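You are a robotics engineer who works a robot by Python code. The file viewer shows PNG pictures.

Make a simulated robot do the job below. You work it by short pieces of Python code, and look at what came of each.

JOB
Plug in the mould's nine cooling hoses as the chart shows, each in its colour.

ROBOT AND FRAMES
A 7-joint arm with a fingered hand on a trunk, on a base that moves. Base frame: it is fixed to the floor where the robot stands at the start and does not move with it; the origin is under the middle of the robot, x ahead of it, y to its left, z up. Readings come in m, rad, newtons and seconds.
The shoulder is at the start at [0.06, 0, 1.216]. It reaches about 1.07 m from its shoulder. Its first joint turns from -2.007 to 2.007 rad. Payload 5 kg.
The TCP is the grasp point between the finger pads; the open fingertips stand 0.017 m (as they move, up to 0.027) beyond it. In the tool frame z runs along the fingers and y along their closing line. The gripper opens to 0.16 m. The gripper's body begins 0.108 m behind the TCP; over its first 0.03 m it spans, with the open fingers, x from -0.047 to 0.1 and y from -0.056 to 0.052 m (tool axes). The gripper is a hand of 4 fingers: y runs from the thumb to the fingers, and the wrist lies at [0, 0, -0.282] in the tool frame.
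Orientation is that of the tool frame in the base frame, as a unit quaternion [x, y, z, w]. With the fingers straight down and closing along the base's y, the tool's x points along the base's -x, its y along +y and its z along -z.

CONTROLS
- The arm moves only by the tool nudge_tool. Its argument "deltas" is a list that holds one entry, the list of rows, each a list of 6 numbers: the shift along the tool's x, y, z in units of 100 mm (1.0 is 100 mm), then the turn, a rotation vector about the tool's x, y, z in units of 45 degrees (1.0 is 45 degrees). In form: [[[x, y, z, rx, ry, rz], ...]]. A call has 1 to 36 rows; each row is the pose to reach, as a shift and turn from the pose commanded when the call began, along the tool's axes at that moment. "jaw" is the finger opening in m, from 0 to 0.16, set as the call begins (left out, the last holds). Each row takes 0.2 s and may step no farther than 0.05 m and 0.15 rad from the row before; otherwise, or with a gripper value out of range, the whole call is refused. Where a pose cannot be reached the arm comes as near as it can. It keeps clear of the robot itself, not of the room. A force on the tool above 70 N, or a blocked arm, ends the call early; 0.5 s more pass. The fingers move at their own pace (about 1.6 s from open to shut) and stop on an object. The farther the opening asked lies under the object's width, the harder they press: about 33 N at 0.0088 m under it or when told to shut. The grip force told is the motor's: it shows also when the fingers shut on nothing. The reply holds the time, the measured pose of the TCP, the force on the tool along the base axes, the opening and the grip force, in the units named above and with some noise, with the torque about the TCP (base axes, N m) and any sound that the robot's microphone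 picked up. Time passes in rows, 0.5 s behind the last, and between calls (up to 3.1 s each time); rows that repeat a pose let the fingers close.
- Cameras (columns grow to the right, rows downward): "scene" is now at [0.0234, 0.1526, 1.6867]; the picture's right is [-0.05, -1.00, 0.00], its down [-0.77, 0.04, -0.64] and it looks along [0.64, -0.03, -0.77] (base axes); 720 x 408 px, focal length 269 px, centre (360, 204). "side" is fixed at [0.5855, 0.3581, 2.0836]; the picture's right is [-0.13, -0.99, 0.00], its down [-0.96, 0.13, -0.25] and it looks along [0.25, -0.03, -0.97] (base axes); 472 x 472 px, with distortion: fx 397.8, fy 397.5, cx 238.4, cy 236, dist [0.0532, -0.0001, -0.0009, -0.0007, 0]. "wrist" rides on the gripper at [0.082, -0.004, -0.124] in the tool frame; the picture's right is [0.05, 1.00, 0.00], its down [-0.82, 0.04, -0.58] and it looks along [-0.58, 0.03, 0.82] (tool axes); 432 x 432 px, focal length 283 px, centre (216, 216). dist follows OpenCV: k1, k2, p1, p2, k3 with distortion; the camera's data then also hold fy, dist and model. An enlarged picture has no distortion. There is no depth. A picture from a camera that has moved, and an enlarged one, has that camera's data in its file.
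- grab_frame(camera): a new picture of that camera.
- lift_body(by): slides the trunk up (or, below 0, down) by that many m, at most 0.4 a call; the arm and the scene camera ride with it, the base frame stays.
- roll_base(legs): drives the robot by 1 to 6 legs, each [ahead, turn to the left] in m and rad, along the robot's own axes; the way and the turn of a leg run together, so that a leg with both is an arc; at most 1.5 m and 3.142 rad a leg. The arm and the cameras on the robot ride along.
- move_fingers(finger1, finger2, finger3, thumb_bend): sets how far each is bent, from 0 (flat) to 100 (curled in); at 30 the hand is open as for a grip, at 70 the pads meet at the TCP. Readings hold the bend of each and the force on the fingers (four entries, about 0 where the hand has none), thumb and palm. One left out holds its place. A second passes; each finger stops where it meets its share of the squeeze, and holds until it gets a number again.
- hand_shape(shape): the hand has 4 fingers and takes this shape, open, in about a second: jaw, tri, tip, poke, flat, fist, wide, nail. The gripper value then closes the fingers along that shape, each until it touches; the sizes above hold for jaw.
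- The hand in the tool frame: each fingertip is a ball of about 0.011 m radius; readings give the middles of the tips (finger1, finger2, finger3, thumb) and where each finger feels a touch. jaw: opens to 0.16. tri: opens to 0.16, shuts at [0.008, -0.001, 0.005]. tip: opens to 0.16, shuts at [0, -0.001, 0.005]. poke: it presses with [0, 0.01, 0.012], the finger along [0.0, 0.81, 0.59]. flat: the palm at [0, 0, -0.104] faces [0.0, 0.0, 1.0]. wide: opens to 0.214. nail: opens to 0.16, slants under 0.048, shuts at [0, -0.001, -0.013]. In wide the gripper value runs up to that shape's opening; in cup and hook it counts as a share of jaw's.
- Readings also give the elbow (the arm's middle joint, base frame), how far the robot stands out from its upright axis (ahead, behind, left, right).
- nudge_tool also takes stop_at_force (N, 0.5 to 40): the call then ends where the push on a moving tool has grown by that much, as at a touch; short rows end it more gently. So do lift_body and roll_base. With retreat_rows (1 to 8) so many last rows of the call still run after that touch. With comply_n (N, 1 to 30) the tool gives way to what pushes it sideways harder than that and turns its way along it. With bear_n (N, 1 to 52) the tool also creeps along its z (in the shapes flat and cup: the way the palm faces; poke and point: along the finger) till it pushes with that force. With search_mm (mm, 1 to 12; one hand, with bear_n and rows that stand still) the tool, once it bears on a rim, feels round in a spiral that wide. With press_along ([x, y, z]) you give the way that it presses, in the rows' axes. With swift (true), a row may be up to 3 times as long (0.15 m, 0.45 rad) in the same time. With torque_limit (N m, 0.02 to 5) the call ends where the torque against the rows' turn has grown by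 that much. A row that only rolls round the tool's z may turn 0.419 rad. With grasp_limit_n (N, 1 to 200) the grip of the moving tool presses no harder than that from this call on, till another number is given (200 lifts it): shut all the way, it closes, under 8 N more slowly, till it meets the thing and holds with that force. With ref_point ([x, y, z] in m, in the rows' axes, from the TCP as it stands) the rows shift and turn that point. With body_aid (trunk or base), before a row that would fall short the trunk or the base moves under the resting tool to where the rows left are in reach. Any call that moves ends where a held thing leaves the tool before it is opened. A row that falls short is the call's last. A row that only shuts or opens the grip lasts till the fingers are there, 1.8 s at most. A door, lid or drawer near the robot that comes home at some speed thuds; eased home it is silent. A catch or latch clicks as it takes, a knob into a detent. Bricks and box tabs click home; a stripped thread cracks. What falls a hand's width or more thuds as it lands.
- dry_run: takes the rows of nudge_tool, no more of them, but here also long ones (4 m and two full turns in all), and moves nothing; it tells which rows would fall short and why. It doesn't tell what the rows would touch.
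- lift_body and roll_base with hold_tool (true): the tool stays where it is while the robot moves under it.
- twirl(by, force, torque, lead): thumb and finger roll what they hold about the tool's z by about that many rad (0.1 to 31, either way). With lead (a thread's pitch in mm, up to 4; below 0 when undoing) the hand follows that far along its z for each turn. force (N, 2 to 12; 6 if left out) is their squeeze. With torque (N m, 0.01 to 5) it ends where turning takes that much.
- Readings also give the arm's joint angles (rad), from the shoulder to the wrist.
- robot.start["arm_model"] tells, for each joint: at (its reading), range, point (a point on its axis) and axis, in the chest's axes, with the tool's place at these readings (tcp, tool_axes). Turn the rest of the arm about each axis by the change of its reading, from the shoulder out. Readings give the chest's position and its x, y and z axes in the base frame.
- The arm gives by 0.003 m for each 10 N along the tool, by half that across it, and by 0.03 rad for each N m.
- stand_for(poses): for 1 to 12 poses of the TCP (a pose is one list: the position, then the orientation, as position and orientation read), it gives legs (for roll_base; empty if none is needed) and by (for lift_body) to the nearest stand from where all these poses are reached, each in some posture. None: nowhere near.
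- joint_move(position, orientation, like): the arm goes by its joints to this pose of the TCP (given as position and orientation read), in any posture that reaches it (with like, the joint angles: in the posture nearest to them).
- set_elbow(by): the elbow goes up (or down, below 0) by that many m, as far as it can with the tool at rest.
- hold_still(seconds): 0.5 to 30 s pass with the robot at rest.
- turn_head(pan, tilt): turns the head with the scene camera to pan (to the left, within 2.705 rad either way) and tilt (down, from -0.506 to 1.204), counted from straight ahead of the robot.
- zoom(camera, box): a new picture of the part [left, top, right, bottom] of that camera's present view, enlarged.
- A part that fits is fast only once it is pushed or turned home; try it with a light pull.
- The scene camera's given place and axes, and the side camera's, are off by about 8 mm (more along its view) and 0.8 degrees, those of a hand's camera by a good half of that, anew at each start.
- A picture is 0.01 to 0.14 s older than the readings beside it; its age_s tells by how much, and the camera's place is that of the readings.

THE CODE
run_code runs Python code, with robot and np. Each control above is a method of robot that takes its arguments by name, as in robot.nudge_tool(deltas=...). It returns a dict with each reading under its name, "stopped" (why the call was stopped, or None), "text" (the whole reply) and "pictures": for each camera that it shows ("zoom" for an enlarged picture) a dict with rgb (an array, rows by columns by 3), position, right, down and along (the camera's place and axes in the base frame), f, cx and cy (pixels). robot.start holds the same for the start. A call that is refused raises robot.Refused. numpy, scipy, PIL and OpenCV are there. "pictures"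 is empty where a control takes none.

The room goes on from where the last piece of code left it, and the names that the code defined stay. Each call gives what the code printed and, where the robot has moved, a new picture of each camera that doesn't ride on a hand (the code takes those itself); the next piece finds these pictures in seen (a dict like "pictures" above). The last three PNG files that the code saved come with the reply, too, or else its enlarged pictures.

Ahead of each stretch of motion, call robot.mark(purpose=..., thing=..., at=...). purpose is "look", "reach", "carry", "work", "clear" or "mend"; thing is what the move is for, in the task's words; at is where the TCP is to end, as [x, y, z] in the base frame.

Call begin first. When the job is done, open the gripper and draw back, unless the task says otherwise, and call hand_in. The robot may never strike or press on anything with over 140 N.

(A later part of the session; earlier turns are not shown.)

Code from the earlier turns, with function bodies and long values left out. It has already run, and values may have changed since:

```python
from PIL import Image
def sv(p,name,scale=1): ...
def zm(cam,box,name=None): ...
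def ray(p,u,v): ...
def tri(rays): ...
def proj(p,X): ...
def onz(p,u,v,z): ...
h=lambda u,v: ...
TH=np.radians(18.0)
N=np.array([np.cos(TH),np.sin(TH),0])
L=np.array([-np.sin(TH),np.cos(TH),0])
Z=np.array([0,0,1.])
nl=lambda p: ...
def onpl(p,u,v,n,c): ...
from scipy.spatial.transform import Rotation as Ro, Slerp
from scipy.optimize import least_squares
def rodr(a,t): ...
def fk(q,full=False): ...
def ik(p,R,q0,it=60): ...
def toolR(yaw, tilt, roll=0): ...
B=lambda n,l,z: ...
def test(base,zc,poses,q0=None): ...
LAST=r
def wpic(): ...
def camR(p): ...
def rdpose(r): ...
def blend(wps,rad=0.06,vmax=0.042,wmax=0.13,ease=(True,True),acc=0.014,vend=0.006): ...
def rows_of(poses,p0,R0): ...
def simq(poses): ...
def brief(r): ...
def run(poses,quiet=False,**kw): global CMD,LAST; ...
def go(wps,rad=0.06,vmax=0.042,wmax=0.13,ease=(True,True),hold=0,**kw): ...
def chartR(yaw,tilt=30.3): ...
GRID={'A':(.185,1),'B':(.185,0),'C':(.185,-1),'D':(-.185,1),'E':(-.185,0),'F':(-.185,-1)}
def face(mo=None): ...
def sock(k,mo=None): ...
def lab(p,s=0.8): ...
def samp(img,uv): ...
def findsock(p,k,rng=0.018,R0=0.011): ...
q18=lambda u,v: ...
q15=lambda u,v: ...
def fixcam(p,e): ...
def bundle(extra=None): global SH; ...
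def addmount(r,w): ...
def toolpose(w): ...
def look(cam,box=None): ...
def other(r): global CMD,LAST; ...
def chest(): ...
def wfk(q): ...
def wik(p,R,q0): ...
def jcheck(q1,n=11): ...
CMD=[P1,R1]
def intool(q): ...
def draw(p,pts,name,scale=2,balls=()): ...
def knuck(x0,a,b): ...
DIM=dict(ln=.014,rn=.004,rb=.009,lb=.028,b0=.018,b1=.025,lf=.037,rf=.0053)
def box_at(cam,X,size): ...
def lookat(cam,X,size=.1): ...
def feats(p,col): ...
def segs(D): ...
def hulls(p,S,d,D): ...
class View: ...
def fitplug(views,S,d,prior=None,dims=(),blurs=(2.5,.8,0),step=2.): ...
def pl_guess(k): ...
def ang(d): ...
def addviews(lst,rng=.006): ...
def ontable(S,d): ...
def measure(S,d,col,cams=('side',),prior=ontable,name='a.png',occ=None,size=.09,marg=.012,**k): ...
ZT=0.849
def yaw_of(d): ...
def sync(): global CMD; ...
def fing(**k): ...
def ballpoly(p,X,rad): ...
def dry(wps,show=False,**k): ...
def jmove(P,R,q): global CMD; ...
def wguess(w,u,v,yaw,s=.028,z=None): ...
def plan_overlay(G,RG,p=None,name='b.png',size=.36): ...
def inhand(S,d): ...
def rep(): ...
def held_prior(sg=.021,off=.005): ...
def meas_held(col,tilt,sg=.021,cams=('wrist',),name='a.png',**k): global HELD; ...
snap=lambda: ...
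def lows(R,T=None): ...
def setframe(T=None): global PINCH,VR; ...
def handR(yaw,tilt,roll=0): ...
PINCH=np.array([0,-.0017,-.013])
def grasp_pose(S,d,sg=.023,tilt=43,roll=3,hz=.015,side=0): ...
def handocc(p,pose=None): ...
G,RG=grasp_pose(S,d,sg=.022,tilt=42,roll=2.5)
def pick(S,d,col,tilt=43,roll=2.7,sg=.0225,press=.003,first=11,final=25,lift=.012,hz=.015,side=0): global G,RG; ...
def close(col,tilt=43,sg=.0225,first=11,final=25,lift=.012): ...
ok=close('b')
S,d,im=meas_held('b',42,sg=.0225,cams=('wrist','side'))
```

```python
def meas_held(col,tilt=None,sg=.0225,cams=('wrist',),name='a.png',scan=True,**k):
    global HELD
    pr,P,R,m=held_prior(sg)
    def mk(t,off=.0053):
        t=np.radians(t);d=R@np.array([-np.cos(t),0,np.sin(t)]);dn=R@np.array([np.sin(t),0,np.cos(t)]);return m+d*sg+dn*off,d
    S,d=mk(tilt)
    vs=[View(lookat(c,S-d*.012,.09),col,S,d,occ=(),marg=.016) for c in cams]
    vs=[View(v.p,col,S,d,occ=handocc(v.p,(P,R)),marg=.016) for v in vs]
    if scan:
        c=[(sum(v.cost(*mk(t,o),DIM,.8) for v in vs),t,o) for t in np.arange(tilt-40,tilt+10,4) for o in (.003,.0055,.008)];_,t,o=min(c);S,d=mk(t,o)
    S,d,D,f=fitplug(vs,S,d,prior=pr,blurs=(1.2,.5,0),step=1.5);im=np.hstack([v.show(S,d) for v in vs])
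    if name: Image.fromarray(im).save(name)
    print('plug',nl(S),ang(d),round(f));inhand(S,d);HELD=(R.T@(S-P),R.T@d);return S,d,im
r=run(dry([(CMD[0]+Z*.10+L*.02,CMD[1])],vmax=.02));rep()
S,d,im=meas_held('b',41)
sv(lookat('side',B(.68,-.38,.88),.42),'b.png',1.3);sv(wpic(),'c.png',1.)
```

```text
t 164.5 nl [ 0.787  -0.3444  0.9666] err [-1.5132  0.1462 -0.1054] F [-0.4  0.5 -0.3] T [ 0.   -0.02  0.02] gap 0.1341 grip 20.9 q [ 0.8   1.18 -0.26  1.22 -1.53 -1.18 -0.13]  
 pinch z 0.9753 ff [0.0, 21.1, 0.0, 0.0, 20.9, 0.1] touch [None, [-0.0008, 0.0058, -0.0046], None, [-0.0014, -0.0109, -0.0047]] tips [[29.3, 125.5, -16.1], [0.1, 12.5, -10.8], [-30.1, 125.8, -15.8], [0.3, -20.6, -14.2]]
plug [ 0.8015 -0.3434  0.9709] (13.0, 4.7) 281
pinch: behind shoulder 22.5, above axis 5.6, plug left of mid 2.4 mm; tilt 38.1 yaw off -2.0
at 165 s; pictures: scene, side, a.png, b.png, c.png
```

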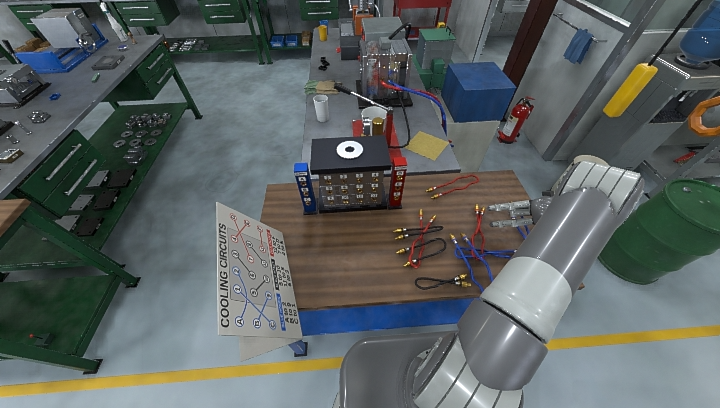

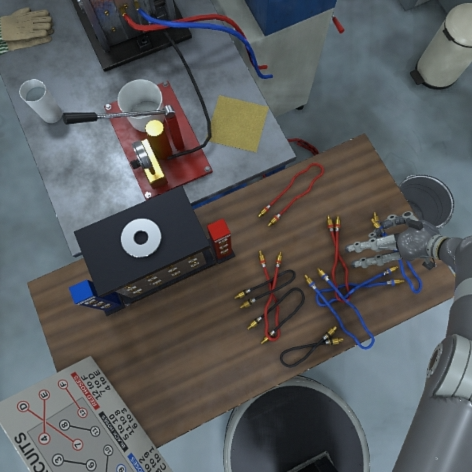

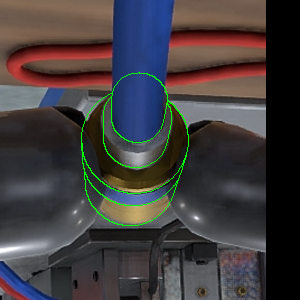

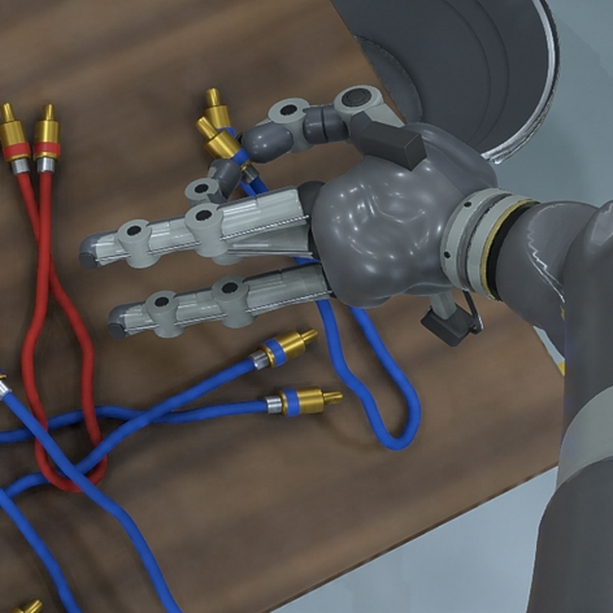

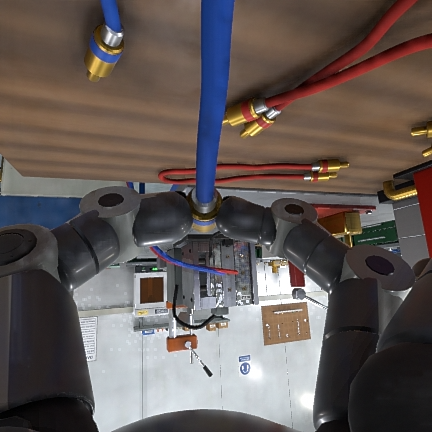

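```python
sync();pin=CMD[0]+CMD[1]@PINCH;R2=handR(8,50,0);p2=B(.80,-.30,1.16)
r=run(dry([(p2-R2@PINCH,R2)],vmax=.022,show=True));rep()
S,d,im=meas_held('b',38)
sv(lookat('side',B(.72,-.33,.95),.5),'b.png',1.3);sv(wpic(),'c.png',1.)
```

```text
10 rows
[[ 0.79  1.15 -0.26  1.26 -1.52 -1.17 -0.14  0.  ]
 [ 0.77  1.01 -0.25  1.4  -1.49 -1.14 -0.16  0.  ]
 [ 0.74  0.87 -0.25  1.5  -1.47 -1.12 -0.16  0.  ]
 [ 0.72  0.76 -0.25  1.57 -1.47 -1.1  -0.14  0.  ]]
t 167.4 nl [ 0.8078 -0.2954  1.1528] err [-1.6699  0.8369  1.0795] F [-0.3 -0.  -0.1] T [-0.04 -0.06  0.01] gap 0.1342 grip 19.6 q [ 0.72  0.76 -0.25  1.57 -1.46 -1.11 -0.14]  
 pinch z 1.1603 ff [0.1, 20.0, 0.0, 0.0, 20.3, 0.0] touch [None, [-0.0021, 0.0053, -0.0019], None, [0.0002, -0.0112, -0.0016]] tips [[29.3, 125.5, -16.1], [-0.6, 11.7, -11.7], [-30.1, 125.8, -15.8], [0.9, -20.1, -12.8]]
plug [ 0.8204 -0.2966  1.1613] (10.6, 30.8) 184
pinch: behind shoulder 19.5, above axis 9.6, plug left of mid 1.8 mm; tilt 19.5 yaw off 0.9
at 169 s; pictures: scene, side, a.png, b.png, c.png
```

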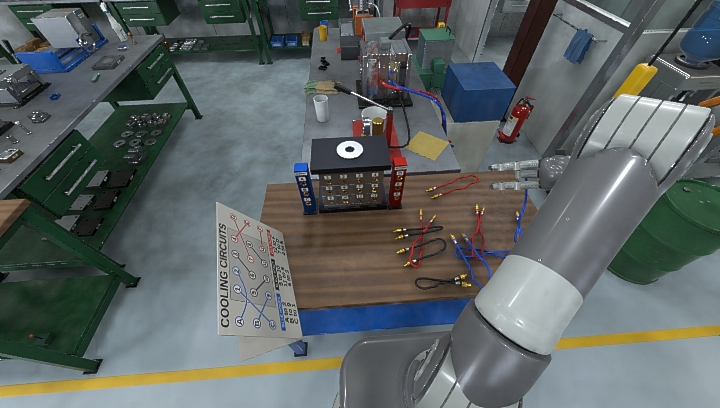

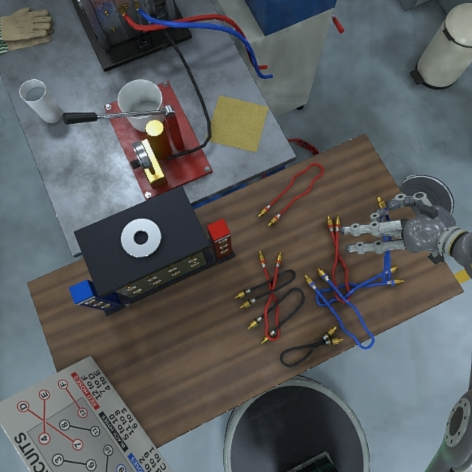

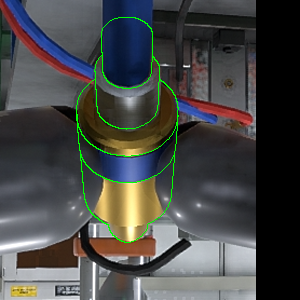

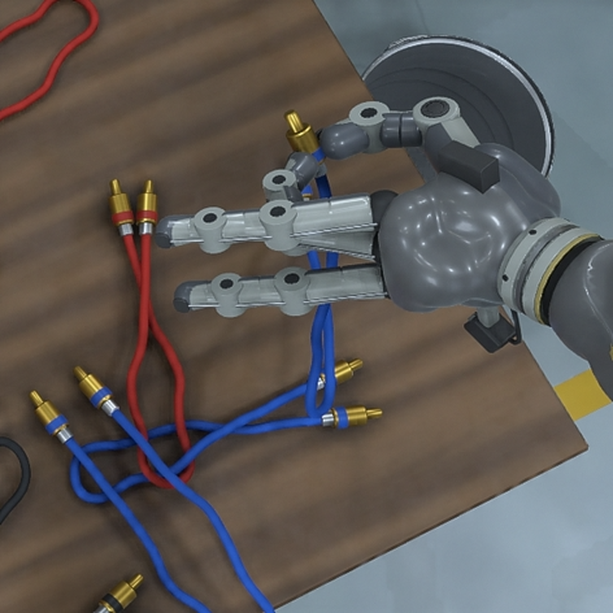

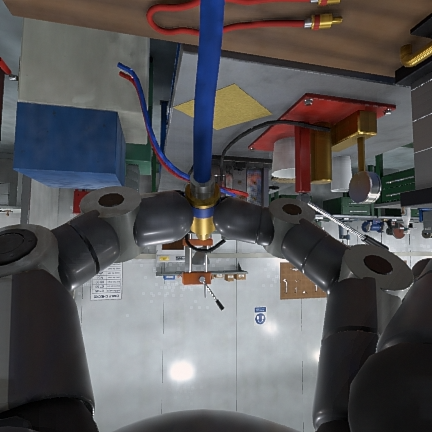

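```python
a=look('scene',[455,160,600,250]);sv(a,'a.png',1.2)
b=lookat('side',B(.78,-.37,.87),.12);sv(b,'b.png',1)
print(nl(onz(b,236,236,.86)))
```

```text
[ 0.7806 -0.3741  0.86  ]
at 169 s; pictures: a.png, b.png
```

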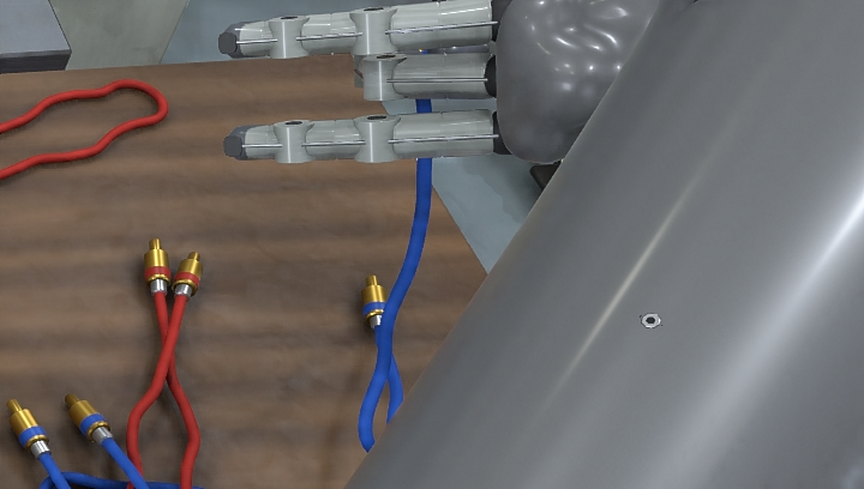

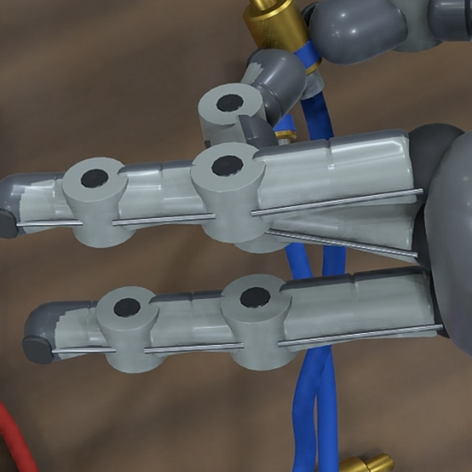

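```python
x,e=tri([ray(a,374/1.2,308/1.2),ray(b,284,125)]);print(nl(x),e)
print(nl(onz(a,373/1.2,277/1.2,.853)))
S_,d_,im=measure(x+B(.015,0,-.012),B(.77,0,-.64),'b',cams=('scene',),prior=lambda S,d:(np.linalg.norm(S-d*.021-x)/.002)**2,step=3)
```

```text
[ 0.8171 -0.4146  0.866 ] [0.0032462174353916694, 0.0032462174353916524]
[ 0.8562 -0.4338  0.853 ]
plug [ 0.8355 -0.4201  0.8628] (-17.7, -1.9) 601
at 169 s; pictures: a.png
```

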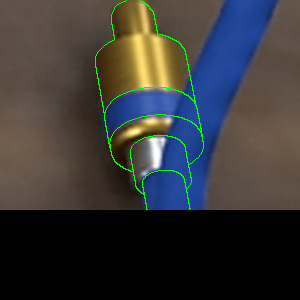

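```python
sync();R2=handR(4,76,0);p2=B(.80,-.27,1.31)
r=run(dry([(p2-R2@PINCH,R2)],vmax=.02,wmax=.07,show=True));rep()
S,d,im=meas_held('b',20)
a=look('scene',[420,110,620,260]);sv(a,'b.png',1.2);sv(lookat('side',B(.75,-.3,1.0),.45),'c.png',1.)
```

```text
9 rows
[[ 0.73  0.74 -0.24  1.6  -1.43 -1.12 -0.17  0.  ]
 [ 0.79  0.65 -0.17  1.69 -1.27 -1.17 -0.28  0.  ]
 [ 0.85  0.58 -0.11  1.77 -1.11 -1.23 -0.36  0.  ]]
t 171.1 nl [ 0.8144 -0.2675  1.3069] err [ 2.1144 -0.7686  0.0161] F [-0.9 -0.  -0.5] T [0.03 0.01 0.01] gap 0.1342 grip 19.8 q [ 0.87  0.55 -0.08  1.81 -1.02 -1.27 -0.39]  
 pinch z 1.3108 ff [0.1, 20.1, 0.0, 0.1, 20.4, 0.0] touch [None, [-0.0011, 0.0054, -0.0027], None, [-0.0002, -0.0118, -0.0017]] tips [[29.3, 125.5, -16.1], [-0.6, 11.7, -11.7], [-30.1, 125.8, -15.8], [0.9, -20.1, -12.8]]
plug [ 0.8221 -0.2695  1.3214] (7.5, 55.9) 153
pinch: behind shoulder 20.7, above axis 10.4, plug left of mid 1.5 mm; tilt 20.1 yaw off 0.8
at 173 s; pictures: scene, side, a.png, b.png, c.png
```

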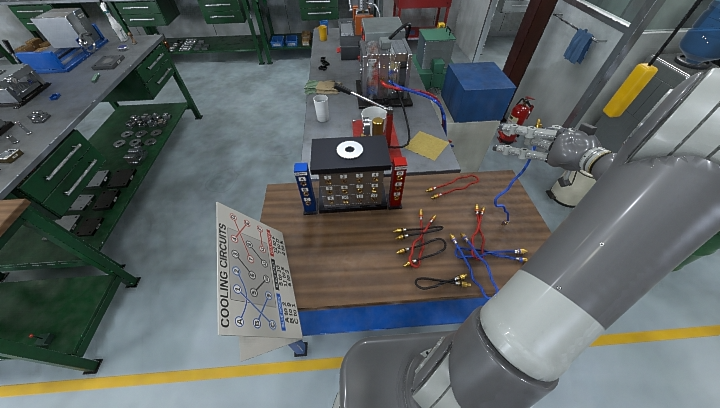

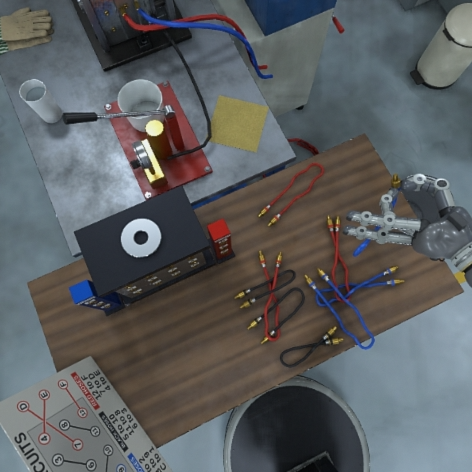

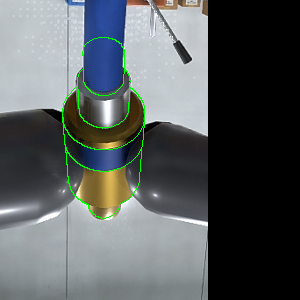

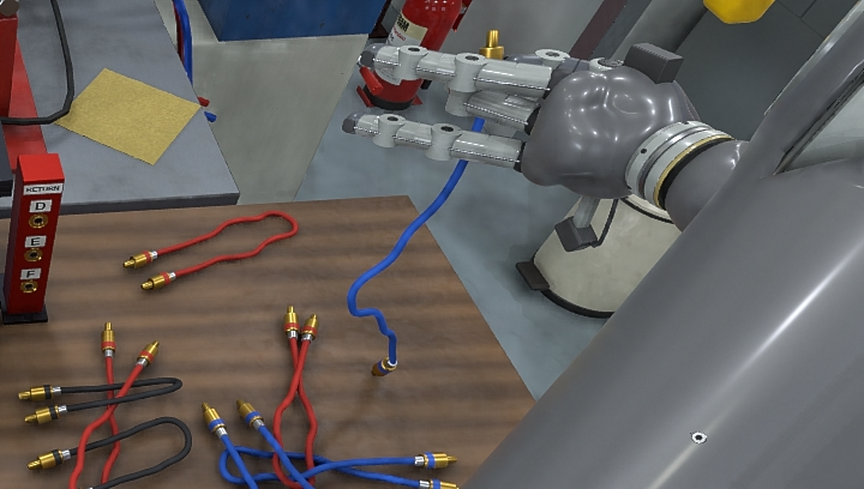

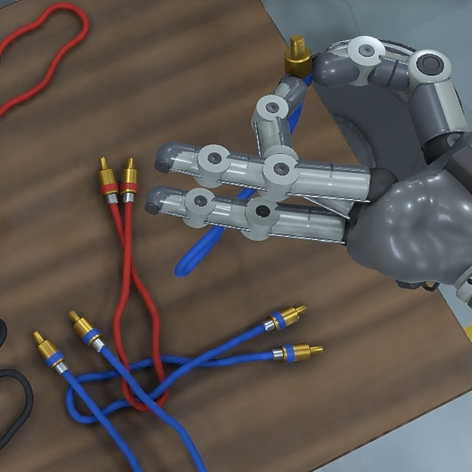

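```python
def plugpose(Ss,dd,roll=0,held=None):
    """tool pose that puts the held plug's shoulder at Ss with direction dd; roll of the hand about the plug"""
    s,dt=held or HELD
    yt=np.array([0,1.,0]);yt=yt-dt*(yt@dt);yt/=np.linalg.norm(yt);A=np.c_[dt,yt,np.cross(dt,yt)]
    y=np.cross(Z,dd);y/=np.linalg.norm(y);Bm=rodr(dd,np.radians(roll))@np.c_[dd,y,np.cross(dd,y)]
    R=Bm@A.T;return Ss-R@s,R
def dirv(yaw,pitch=0):
    a=TH+np.radians(yaw);p=np.radians(pitch);return np.array([np.cos(a)*np.cos(p),np.sin(a)*np.cos(p),np.sin(p)])
sync();fc,fn,fl=face();print(nl(sock('B')),ang(fn))
wps=[plugpose(B(.82,-.24,1.40),dirv(5,60)),plugpose(B(.80,.27,1.40),dirv(0,60)),plugpose(B(.80,.29,1.30),dirv(0,55)),plugpose(B(.83,.42,1.10),dirv(0,28)),plugpose(sock('B')-fn*.05,fn),plugpose(sock('B'),fn)]
try: ps=dry(wps,rad=.05,vmax=.035,show=True)
except RuntimeError as e: print(e)
```

```text
[0.9244 0.4542 0.974 ] (-0.3, 0.0)
34 rows
[[ 0.87  0.52 -0.08  1.83 -1.01 -1.27 -0.39  0.  ]
 [ 0.82  0.33 -0.05  1.97 -0.94 -1.19 -0.42  0.  ]
 [ 0.71  0.16  0.01  2.21 -0.78 -1.06 -0.61  0.  ]
 [ 0.57  0.01  0.11  2.39 -0.51 -0.93 -0.83  0.  ]
 [ 0.43 -0.08  0.28  2.5  -0.09 -0.81 -1.12  0.  ]
 [ 0.31 -0.1   0.52  2.5   0.48 -0.79 -1.49  0.  ]
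 [ 0.21  0.04  0.69  2.46  0.91 -0.96 -1.72  0.  ]
 [ 0.12  0.31  0.71  2.41  1.05 -1.13 -1.75  0.  ]
 [ 0.    0.54  0.7   2.25  1.21 -1.08 -1.95  0.  ]
 [-0.08  0.75  0.68  2.01  1.41 -0.96 -2.23  0.  ]
 [-0.08  1.02  0.72  1.6   1.93 -0.87 -2.91  0.  ]
 [ 0.12  1.56  1.36  1.28  1.73 -1.49 -3.    0.01]]
at 173 s; pictures: scene, side
```

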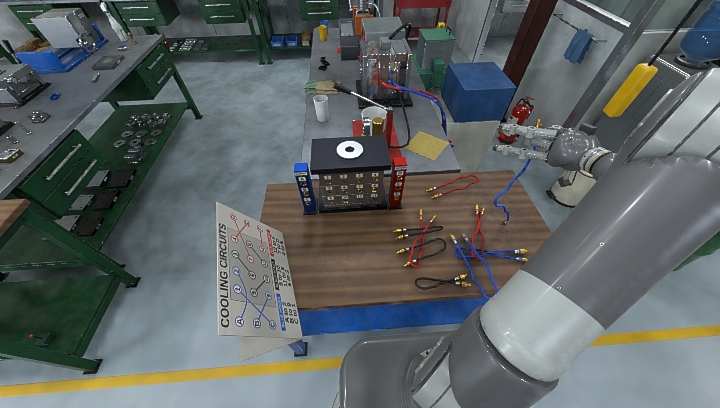

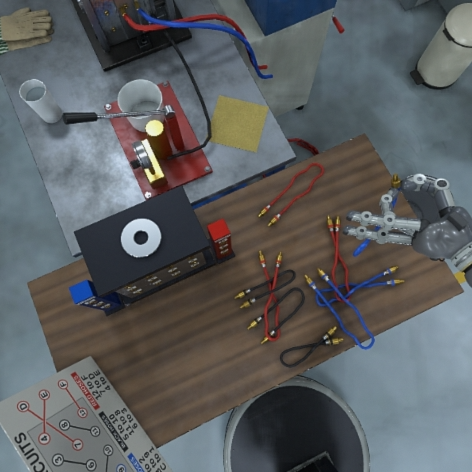

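```python
robot.mark(purpose='carry',thing='blue hose',at=plugpose(sock('B'),fn)[0].tolist())
r=other(robot.lift_body(by=0.06));sync()
wps=[plugpose(B(.82,-.25,1.42),dirv(5,60)),plugpose(B(.81,.28,1.42),dirv(0,60))]
poses=blend([tuple(CMD)]+wps,rad=.04,vmax=.036,acc=.005,vend=.004);dry(wps,rad=.04,vmax=.036)
r=run(poses);rep()
a=look('scene',[260,60,500,300]);sv(a,'b.png',1.3)
```

```text
t 179.7 nl [0.8046 0.2831 1.4029] err [ 1.7978  0.3471 -2.5859] F [ 0.8 -0.2 -1.2] T [ 0.01  0.02 -0.04] gap 0.1341 grip 20.4 q [-0.    0.13  0.48  2.44  0.91 -1.09 -1.65]  
 pinch z 1.4046 ff [0.1, 20.1, 0.1, 0.0, 20.5, 0.0] touch [None, [-0.001, 0.0053, -0.0025], None, [-0.001, -0.0123, -0.001]] tips [[29.3, 125.5, -16.1], [-0.6, 11.7, -11.7], [-30.1, 125.8, -15.8], [0.9, -20.1, -12.8]]
at 180 s; pictures: scene, side, b.png
```

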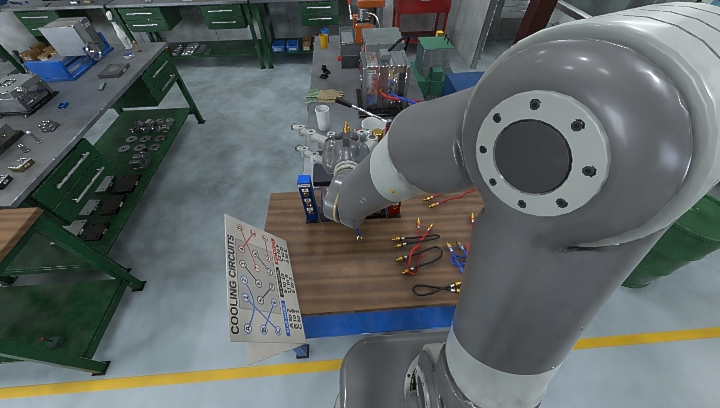

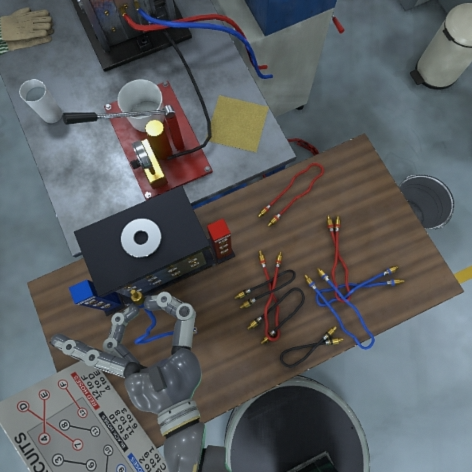

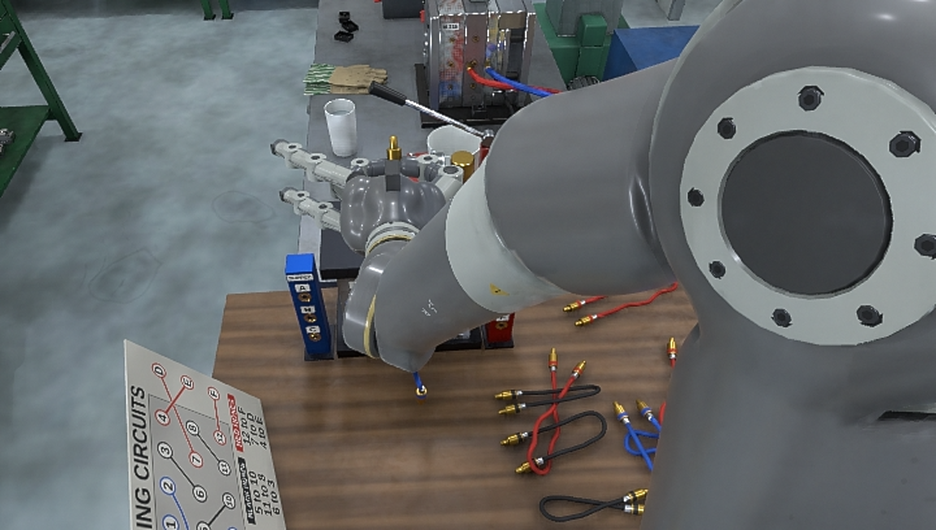

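```python
sync()
wps=[plugpose(B(.83,.29,1.31),dirv(0,56)),plugpose(B(.83,.33,1.20),dirv(0,42)),plugpose(B(.84,.42,1.06),dirv(0,18))]
r=run(dry(wps,rad=.05,vmax=.028,wmax=.08,show=True));rep()
S,d,im=meas_held('b',20)
a=look('scene',[250,150,450,300]);sv(a,'b.png',1.3);sv(wpic(),'c.png',1.3)
```

```text
15 rows
[[-0.01  0.17  0.48  2.44  0.91 -1.12 -1.63  0.  ]
 [-0.03  0.39  0.47  2.41  0.91 -1.27 -1.57  0.  ]
 [-0.08  0.55  0.47  2.33  0.96 -1.22 -1.63  0.  ]
 [-0.13  0.68  0.47  2.2   1.05 -1.04 -1.81  0.  ]
 [-0.2   0.81  0.46  2.    1.25 -0.83 -2.1   0.  ]]
t 187.2 nl [0.8235 0.4233 1.0559] err [-1.3932  0.5523  1.8503] F [0.2 0.4 0. ] T [-0.01 -0.06 -0.01] gap 0.1342 grip 19.8 q [-0.22  0.88  0.48  1.89  1.4  -0.76 -2.29]  
 pinch z 1.0659 ff [0.1, 19.9, 0.0, 0.0, 20.5, 0.1] touch [None, [-0.0008, 0.0049, -0.0019], None, [-0.0009, -0.0117, -0.0011]] tips [[29.3, 125.5, -16.1], [-0.6, 11.7, -11.7], [-30.1, 125.8, -15.8], [0.9, -20.1, -12.8]]
plug [0.8376 0.4208 1.0624] (-0.7, 23.3) 789
pinch: behind shoulder 20.4, above axis 11.6, plug left of mid 1.4 mm; tilt 14.6 yaw off 0.0
at 187 s; pictures: scene, side, a.png, b.png, c.png
```

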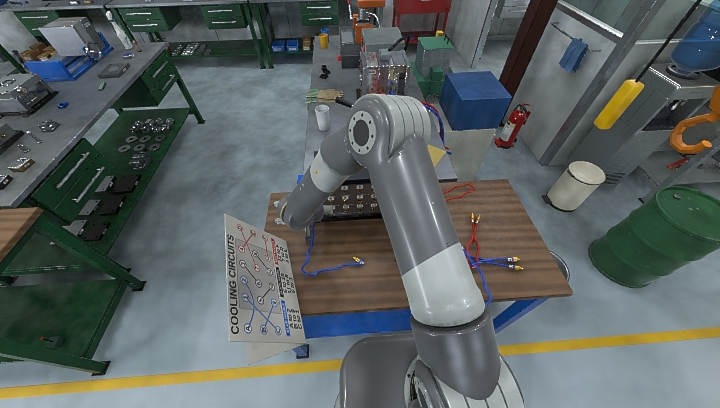

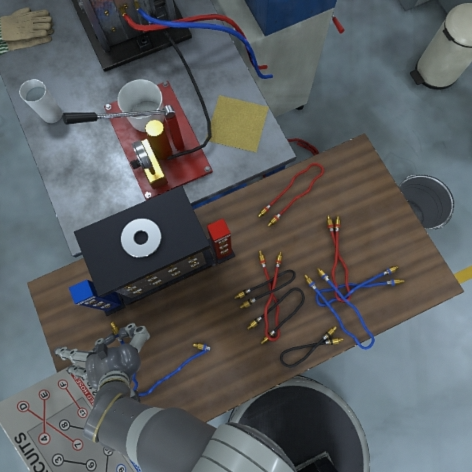

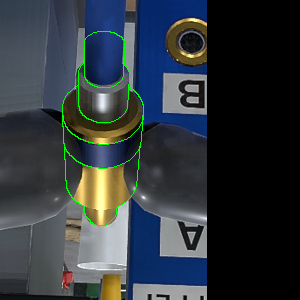

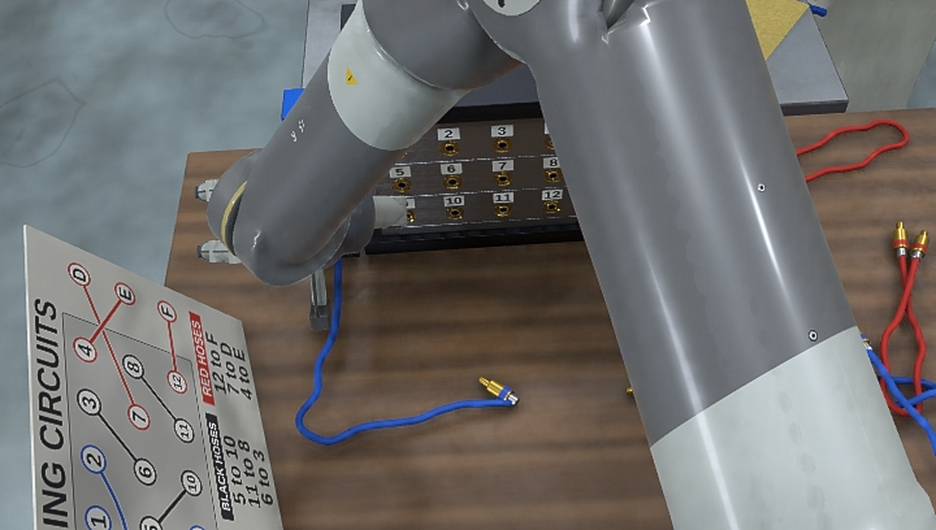

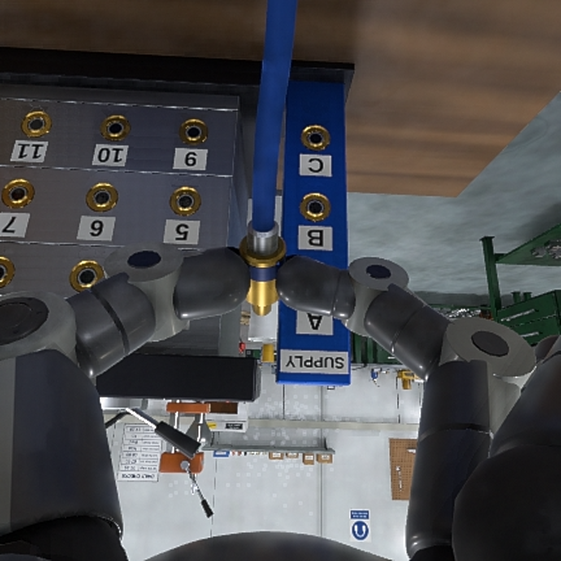

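```python
WB=zm('wrist',[0,50,290,250]);addviews([('wrist','WB',WB)])
a=lookat('scene',B(.70,.25,.86),.1);b=lookat('side',B(.70,.25,.86),.12)
Image.fromarray(np.hstack([a['rgb'][:,130:590],b['rgb'][:408]])).save('a.png')
```

```text
WB 9 [0.3 0.8]
at 187 s; pictures: a.png
```

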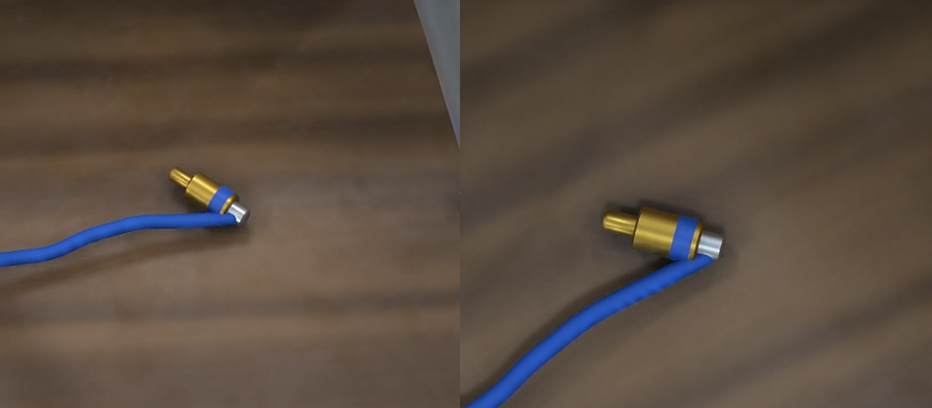

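```python
sync();Sd=B(.835,.385,ZT+.009)
robot.mark(purpose='mend',thing='blue hose',at=plugpose(Sd,dirv(0))[0].tolist())
wps=[plugpose(Sd+Z*.07,dirv(0,14),roll=4),plugpose(Sd+Z*.012,dirv(0,5),roll=4)]
ps=dry(wps,rad=.04,vmax=.028,wmax=.08,show=True)
r=run(ps);rep();S,d,im=meas_held('b',16);sync()
r=run(dry([plugpose(Sd-Z*.002,dirv(0,2),roll=4)],vmax=.005),stop_at_force=3);rep()
r=run([tuple(CMD)]*2,jaw=.028);rep()
a=look('scene',[250,170,450,300]);sv(a,'b.png',1.2);sv(wpic(),'c.png',1.)
```

```text
9 rows
[[-0.21  0.9   0.47  1.89  1.37 -0.75 -2.28  0.  ]
 [-0.15  1.03  0.46  1.84  1.25 -0.66 -2.28  0.  ]
 [-0.13  1.17  0.41  1.71  1.28 -0.5  -2.46  0.  ]]
t 189.7 nl [0.8191 0.3889 0.8679] err [ 1.1764  0.8542 -0.6489] F [ 0.5  0.2 -0.1] T [ 0.01 -0.01 -0.01] gap 0.1341 grip 20.3 q [-0.15  1.24  0.38  1.59  1.59 -0.42 -2.8 ]  
 pinch z 0.8807 ff [0.0, 19.8, 0.1, 0.0, 20.3, 0.1] touch [None, [-0.0004, 0.0044, -0.0015], None, [-0.0001, -0.0116, 0.0002]] tips [[29.3, 125.5, -16.1], [-0.6, 11.7, -11.7], [-30.1, 125.8, -15.8], [0.9, -20.1, -12.8]]
plug [0.8317 0.3853 0.8722] (0.1, 4.3) 146
pinch: behind shoulder 17.5, above axis 9.0, plug left of mid 1.4 mm; tilt 14.9 yaw off 0.2
t 191.0 nl [0.8214 0.3884 0.859 ] err [0. 0. 0.] F [-0.7 -0.6  0.1] T [0.   0.   0.02] gap 0.1342 grip 20.9 q [-0.13  1.27  0.4   1.55  1.67 -0.43 -2.9 ] STOP stopped in row 4: the force on the tool changed by as much as was asked; the commanded pose now lies on the row's line, as far along as the tool got 
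 pinch z 0.8718 ff [0.0, 20.5, 0.0, 0.0, 21.5, 0.0] touch [None, [0.0002, 0.0052, -0.0022], None, [0.0004, -0.0121, -0.001]] tips [[29.3, 125.5, -16.1], [-0.6, 11.7, -11.7], [-30.1, 125.8, -15.8], [0.9, -20.1, -12.8]]
t 192.6 nl [0.8224 0.3882 0.8586] err [ 0.982  -0.2139 -0.4   ] F [ 0.1  0.1 -0.5] T [ 0.01 -0.03 -0.02] gap 0.0275 grip 0.0 q [-0.13  1.27  0.4   1.55  1.67 -0.42 -2.9 ]  
 pinch z 0.8712 ff [0.1, 0.1, 0.0, 0.0, 0.1, 0.0] touch None tips [[30.2, 125.1, -14.8], [-0.2, 23.7, -11.8], [-30.1, 125.3, -15.7], [0.4, -27.0, -14.1]]
at 193 s; pictures: scene, side, a.png, b.png, c.png
```

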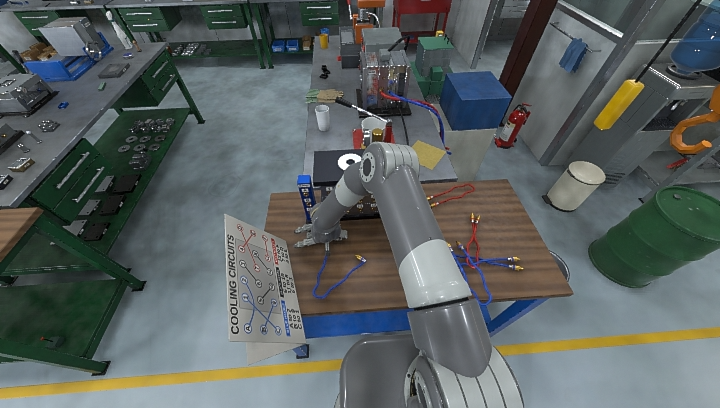

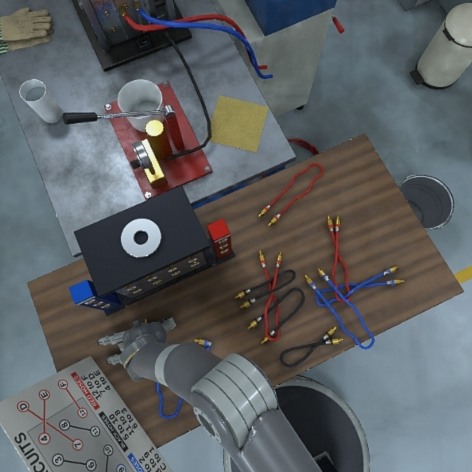

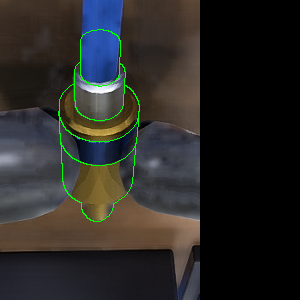

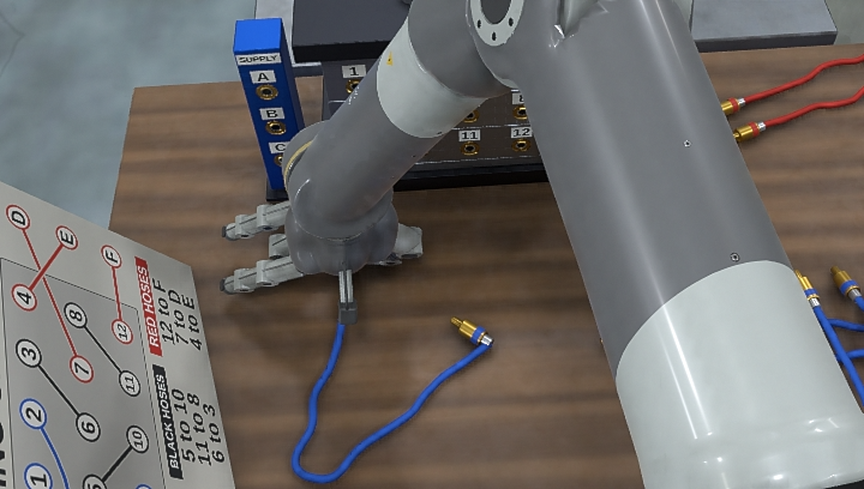

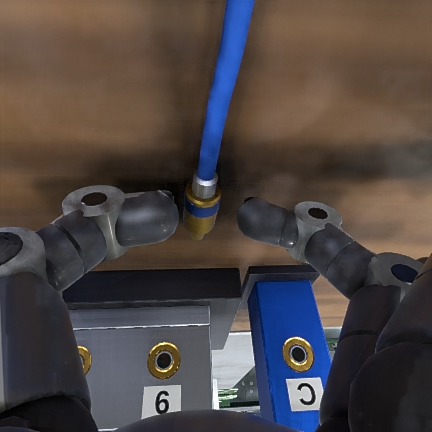

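```python
def pick(S,d,col,tilt=43,roll=2.7,sg=.0225,press=.003,first=11,final=30,lift=.012,hz=.015,side=0,via=()):
    global G,RG
    G,RG=grasp_pose(S,d,sg=sg,tilt=tilt,roll=roll,hz=hz,side=side)
    r=run(dry(list(via)+[(G+Z*.008,RG),(G-Z*press,RG)],rad=.002,vmax=.008 if not via else .015,wmax=.1));rep()
    P,R=toolpose(wpic());pz=((P+R@PINCH)[2]+(np.array(r['position'])+R@PINCH)[2])/2
    if pz>ZT+hz+.0032 or r['finger forces'][4]<.8 or r['finger forces'][1]>1.5: print('NOT SEATED',pz);return False
    return close(col,tilt,sg,first,final,lift)
WB2=zm('wrist',[60,250,340,432]);addviews([('wrist','WB2',WB2)])
sync();S,d,im=measure(Sd,dirv(0),'b',cams=('wrist',),occ=handocc,step=3)
G,RG=grasp_pose(S,d,sg=.0225,roll=2.7)
robot.mark(purpose='reach',thing='blue hose',at=G.tolist())
ok=pick(S,d,'b',via=[(CMD[0]+Z*.006,CMD[1]),(G+Z*.014,RG)]);print(ok)
S,d,im2=meas_held('b',42,cams=('wrist',));Image.fromarray(np.hstack([im,im2])).save('a.png')
```

```text
WB2 2 [0.4 0.4]
plug [0.8399 0.3837 0.8582] (-4.9, 0.0) 293
t 194.3 nl [0.8256 0.3869 0.8552] err [-0.87   -0.8518  3.4946] F [ 0.3 -0.7  7. ] T [ 0.2   0.12 -0.03] gap 0.028 grip 0.0 q [-0.12  1.4   0.46  1.72  0.83 -1.02 -1.77]  
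 pinch z 0.8655 ff [2.6, 0.1, 0.1, 0.1, 4.8, 0.1] touch [[0.0362, 0.1255, -0.0101], None, None, [0.0071, -0.0279, -0.0034]] tips [[30.1, 126.0, -16.0], [-0.2, 23.7, -11.8], [-30.1, 125.3, -15.7], [0.2, -26.8, -14.2]]
 pinch z 0.8644 ff [4.7, 8.0, 0.0, 0.1, 10.5, 0.0] touch [[0.0359, 0.1235, -0.0085], [0.0014, 0.0053, -0.0095], None, [0.0014, -0.0139, -0.0072]] tips [[29.9, 124.2, -14.5], [-0.3, 13.1, -12.3], [-29.8, 114.2, -7.2], [0.1, -21.4, -14.3]]
 pinch z 0.8780 ff [4.2, 25.0, 0.0, 0.0, 25.1, 0.0] touch [[0.0358, 0.101, 0.0066], [-0.0013, 0.0061, -0.0052], None, [-0.0014, -0.0114, -0.0043]] tips [[29.9, 101.4, -1.1], [0.0, 13.5, -11.2], [-29.9, 95.0, 4.1], [0.3, -20.6, -13.6]]
 pinch z 0.8759 ff [0.0, 25.1, 0.0, 0.0, 25.2, 0.1] touch [None, [-0.0003, 0.0056, -0.0049], None, [-0.0023, -0.0113, -0.0057]] tips [[29.8, 127.3, -17.3], [0.0, 13.5, -11.2], [-30.3, 124.8, -15.3], [0.3, -20.6, -13.6]]
True
plug [0.8348 0.3852 0.8713] (-1.1, 2.8) 277
pinch: behind shoulder 19.2, above axis 4.9, plug left of mid 3.4 mm; tilt 40.3 yaw off 1.7
at 199 s; pictures: scene, side, a.png
```

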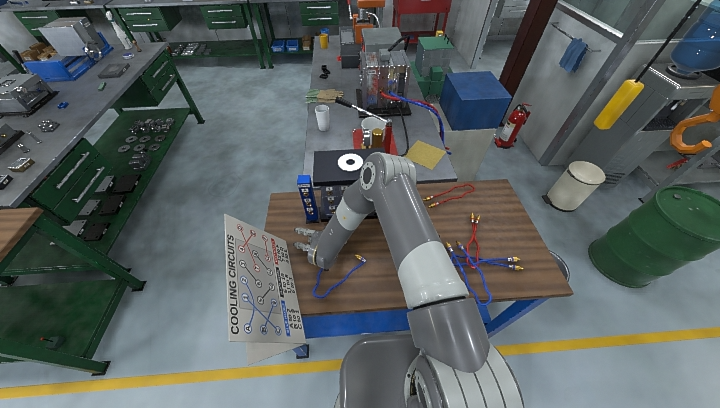

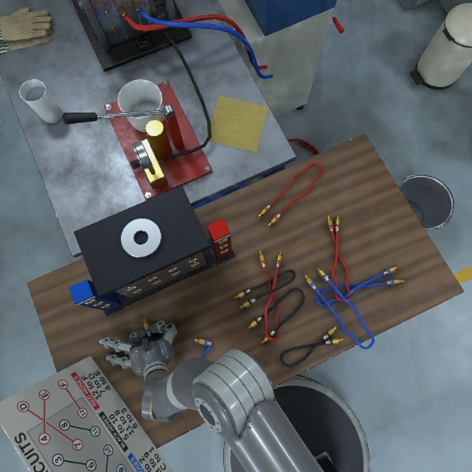

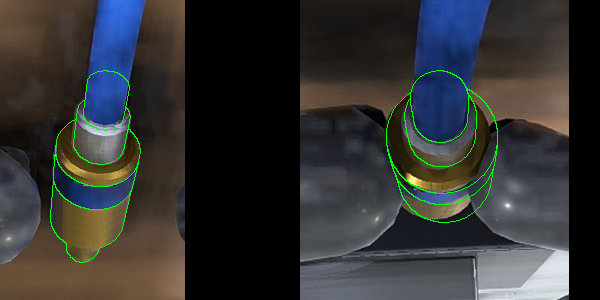

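```python
def edgepts(v,S,d,D=DIM):
    p=v.p;C=p['position'];a=np.cross(d,[.1,.2,.97]);a/=np.linalg.norm(a);b=np.cross(d,a);out=[]
    th=np.linspace(0,2*np.pi,48,endpoint=False);E=np.cos(th)[:,None]*a+np.sin(th)[:,None]*b;T=np.cross(d,E)
    for s,r_,kind in [(-D['lf'],D['rf']-.0002,'rim'),(-D['lb']+.0008,D['rb'],'sil'),(-D['b1'],D['rb']+.0001,'side'),(-D['b0'],D['rb']+.0001,'side'),(-.0006,D['rb'],'sil'),(D['ln']-.0003,D['rn']-.0007,'sil')]:
        X=S+d*s+E*r_;V=C-X;V/=np.linalg.norm(V,axis=1)[:,None];fa=(V*E).sum(1);ax=V@d*(1 if s>-.01 else -1)
        m=fa>.05 if kind=='side' else (fa*ax<0) if kind=='sil' else np.ones(48,bool)
        for i in np.nonzero(m)[0]: out.append((s,r_,E[i],T[i]))
    for s0,s1,r_ in [(.001,.012,D['rn']),(-.027,-.001,D['rb']),(-.0365,-.0285,D['rf'])]:
        for s in np.arange(s0,s1,.0012):
            V=C-(S+d*s);V-=d*(V@d);k=r_/np.linalg.norm(V);V/=np.linalg.norm(V);W=np.cross(d,V)
            if k<.9:
                for sg in (1,-1): out.append((s,r_,V*k+sg*W*np.sqrt(1-k*k),d))
    s=np.array([o[0] for o in out]);r_=np.array([o[1] for o in out]);E=np.array([o[2] for o in out]);T=np.array([o[3] for o in out])
    X=S+d*s[:,None]+E*r_[:,None];V=C-X;V/=np.linalg.norm(V,axis=1)[:,None];vis=np.ones(len(X),bool)
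    for t in np.arange(.001,.06,.001):
        Y=X+V*t-S;sy=Y@d;ry=np.linalg.norm(Y-sy[:,None]*d,axis=1)
        rr=np.where(sy>D['ln'],0,np.where(sy>0,D['rn'],np.where(sy>-D['lb'],D['rb'],np.where(sy>-D['lf'],D['rf'],.0045))))
        vis&=ry>rr-.0005
    uv=proj(p,X);ij=np.round((uv-v.lo+.5)*v.k-.5).astype(int);ins=(ij>=0).all(1)&(ij<v.sz).all(1);vis&=ins
    vis[vis]&=v.M[ij[vis,1],ij[vis,0],0]>.5
    tn=proj(p,X+T*1e-4)-uv;nr=np.c_[-tn[:,1],tn[:,0]];ln=np.linalg.norm(nr,axis=1);vis&=ln>1e-6
    return X[vis],nr[vis]/ln[vis,None]
def edgefit(views,S,d,prior=None,wins=(.0012,.0007,.0005)):
    for win in wins:
        data=[]
        for v in views:
            X,nr=edgepts(v,S,d)
            if len(X)<5: continue
            p=v.p;k=p['f']/((S-p['position'])@p['along']);ts=np.linspace(-win,win,41);uv=proj(p,X)
            J=samp(lab(p,max(.8,round(k*1e-4,1))),uv[:,None]+nr[:,None]*ts[None,:,None]*k)*[.45,1,1]
            g=np.linalg.norm(np.gradient(J,axis=1),axis=2)/(ts[1]-ts[0])*1e-3;sc=g*np.exp(-.5*(ts/win/.8)**2);i=sc.argmax(1);gm=g[np.arange(len(i)),i]
            w=np.clip(gm/45,0,1)*((i>0)&(i<40));data.append((p,X,nr,uv+nr*ts[i][:,None]*k,w,k))
        C0=S-d*.014;a=np.cross(d,Z);a/=np.linalg.norm(a);b=np.cross(a,d)
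        def un(x):
            Rm=Ro.from_rotvec((a*x[3]+b*x[4])*.04).as_matrix();return Rm,C0+x[:3]*1e-3
        def res(x):
            Rm,c=un(x);o=[w*((proj(p,(X-C0)@Rm.T+c)-t)*nr).sum(1)/k/1.5e-4 for p,X,nr,t,w,k in data]
            o.append(x*.3)
            if prior: o.append(prior(c+Rm@d*.014,Rm@d))
            return np.concatenate(o)
        s=least_squares(res,np.zeros(5),loss='cauchy',f_scale=1.5);Rm,c=un(s.x);d=Rm@d;S=c+d*.014
    return S,d
def localcal(p,skip=()):
    offs=[]
    for k in GRID:
        if k in skip or k in USED: continue
        o=findsock(p,k,rng=.004,R0=.0115)
        if o and o['inl']>.5 and o['sc']>.6 and abs(o['rad']-.0115)<.0005: offs.append(o['off'])
    if not offs: print('no sockets');return np.zeros(3)
    m=np.median(offs,0);print('sockets',len(offs),(m*1e3).round(1),(np.std(offs,0)*1e3).round(1));return -(face()[2]*m[0]+Z*m[1])
USED=set()
def held2(col,tilt=None,sg=.0225,cams=('wrist','side'),cal=False,name='a.png',init=None):
    global HELD
    w=wpic();P,R=toolpose(w);sh=localcal(look('wrist',[20,20,412,412])) if cal else np.zeros(3);P=P+sh
    T=np.array(LAST['fingertips']);m=P+R@(T[1]*.56+T[3]*.44)
    def mk(t,off=.0053,sg=sg):
        t=np.radians(t);d=R@np.array([-np.cos(t),0,np.sin(t)]);dn=R@np.array([np.sin(t),0,np.cos(t)]);return m+d*sg+dn*off,d
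    S,d=mk(tilt) if tilt is not None else (P+R@HELD[0],R@HELD[1])
    vs=[]
    for c in cams:
        p=lookat(c,S-d*.012,.09)
        if c=='wrist': p['position']=p['position']+sh
        vs.append(View(p,col,S,d,occ=handocc(p,(P,R)),marg=.014))
    if tilt is not None:
        _,t,o=min((sum(v.cost(*mk(t,o),DIM,.8) for v in vs),t,o) for t in np.arange(tilt-36,tilt+10,4) for o in (.003,.0055,.008));S,d=mk(t,o)
    ax0=(m-S)@d if tilt is None else -sg
    pr=lambda S,d:(((m-S)@d-ax0)/.0015)**2+((d@R[:,1])/.05)**2
    S,d,D,f=fitplug(vs,S,d,prior=pr,blurs=(1.2,.5),step=1.5);S1,d1=S,d
    S,d=edgefit(vs,S,d,prior=lambda S,d:np.array([((m-S)@d-ax0)/.002,(d@R[:,1])/.04]))
    im=np.hstack([v.show(S,d) for v in vs])
    if name: Image.fromarray(im).save(name)
    HELD=(R.T@(S-P),R.T@d);v=m-S;n_=np.cross(d,R[:,1])
    print('plug',nl(S),ang(d),'edge shift',(nl(S-S1)*1e3).round(1),np.round(np.subtract(ang(d),ang(d1)),1),'| pinch back %.1f up %.1f, y %.1f, tilt %.1f yaw %.1f'%(-v@d*1e3,v@n_*1e3,(R.T@(S-P-d*.02))[1]*1e3,np.degrees(np.arcsin(d@R[:,2])),np.degrees(np.arcsin(d@R[:,1]))))
    return S,d,im
S,d,im=held2('b',41)
fc,fn,fl=face();sync()
robot.mark(purpose='carry',thing='blue hose',at=plugpose(sock('9'),fn)[0].tolist())
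r=run(dry([plugpose(sock('9')-fn*.06-Z*.008,fn,roll=3),plugpose(sock('9')-fn*.025,fn,roll=3)],rad=.025,vmax=.02,show=True));rep()
S,d,im2=held2('b',cal=True);Image.fromarray(np.hstack([im,im2])).save('a.png');sv(wpic(),'b.png',1.3)
print('tip off',(nl(S+d*.014-sock('9'))*1e3).round(1))
```

```text
plug [0.8379 0.3831 0.8703] (-4.4, 1.5) edge shift [-0.2 -0.2 -0.5] [-0.7 -1.5] | pinch back 22.2 up 5.6, y -1.1, tilt 41.3 yaw -1.7
6 rows
[[-0.11  1.34  0.46  1.76  0.84 -0.99 -1.81  0.  ]
 [-0.07  1.25  0.43  1.76  0.82 -0.84 -1.94  0.  ]]
t 200.7 nl [0.8869 0.364  0.912 ] err [2.0888 3.1534 1.4631] F [-0.3 -0.3 -0.6] T [ 0.02 -0.04  0.01] gap 0.1349 grip 24.7 q [-0.07  1.25  0.43  1.69  0.85 -0.77 -2.03]  
 pinch z 0.9207 ff [0.1, 25.0, 0.0, 0.0, 24.8, 0.0] touch [None, [-0.0011, 0.0059, -0.0038], None, [-0.002, -0.0111, -0.005]] tips [[29.6, 127.0, -16.9], [0.0, 13.5, -11.2], [-30.1, 125.8, -16.1], [0.3, -20.6, -13.6]]
sockets 3 [-0.1 -0.5] [0.4 0.1]
plug [0.9005 0.3601 0.9206] (-2.9, 12.5) edge shift [ 0.3 -0.1  0. ] [-0.7  0.6] | pinch back 21.6 up 4.7, y -1.8, tilt 28.6 yaw -3.1
tip off [-9.8  0.2  9.7]
at 201 s; pictures: scene, side, a.png, b.png
```

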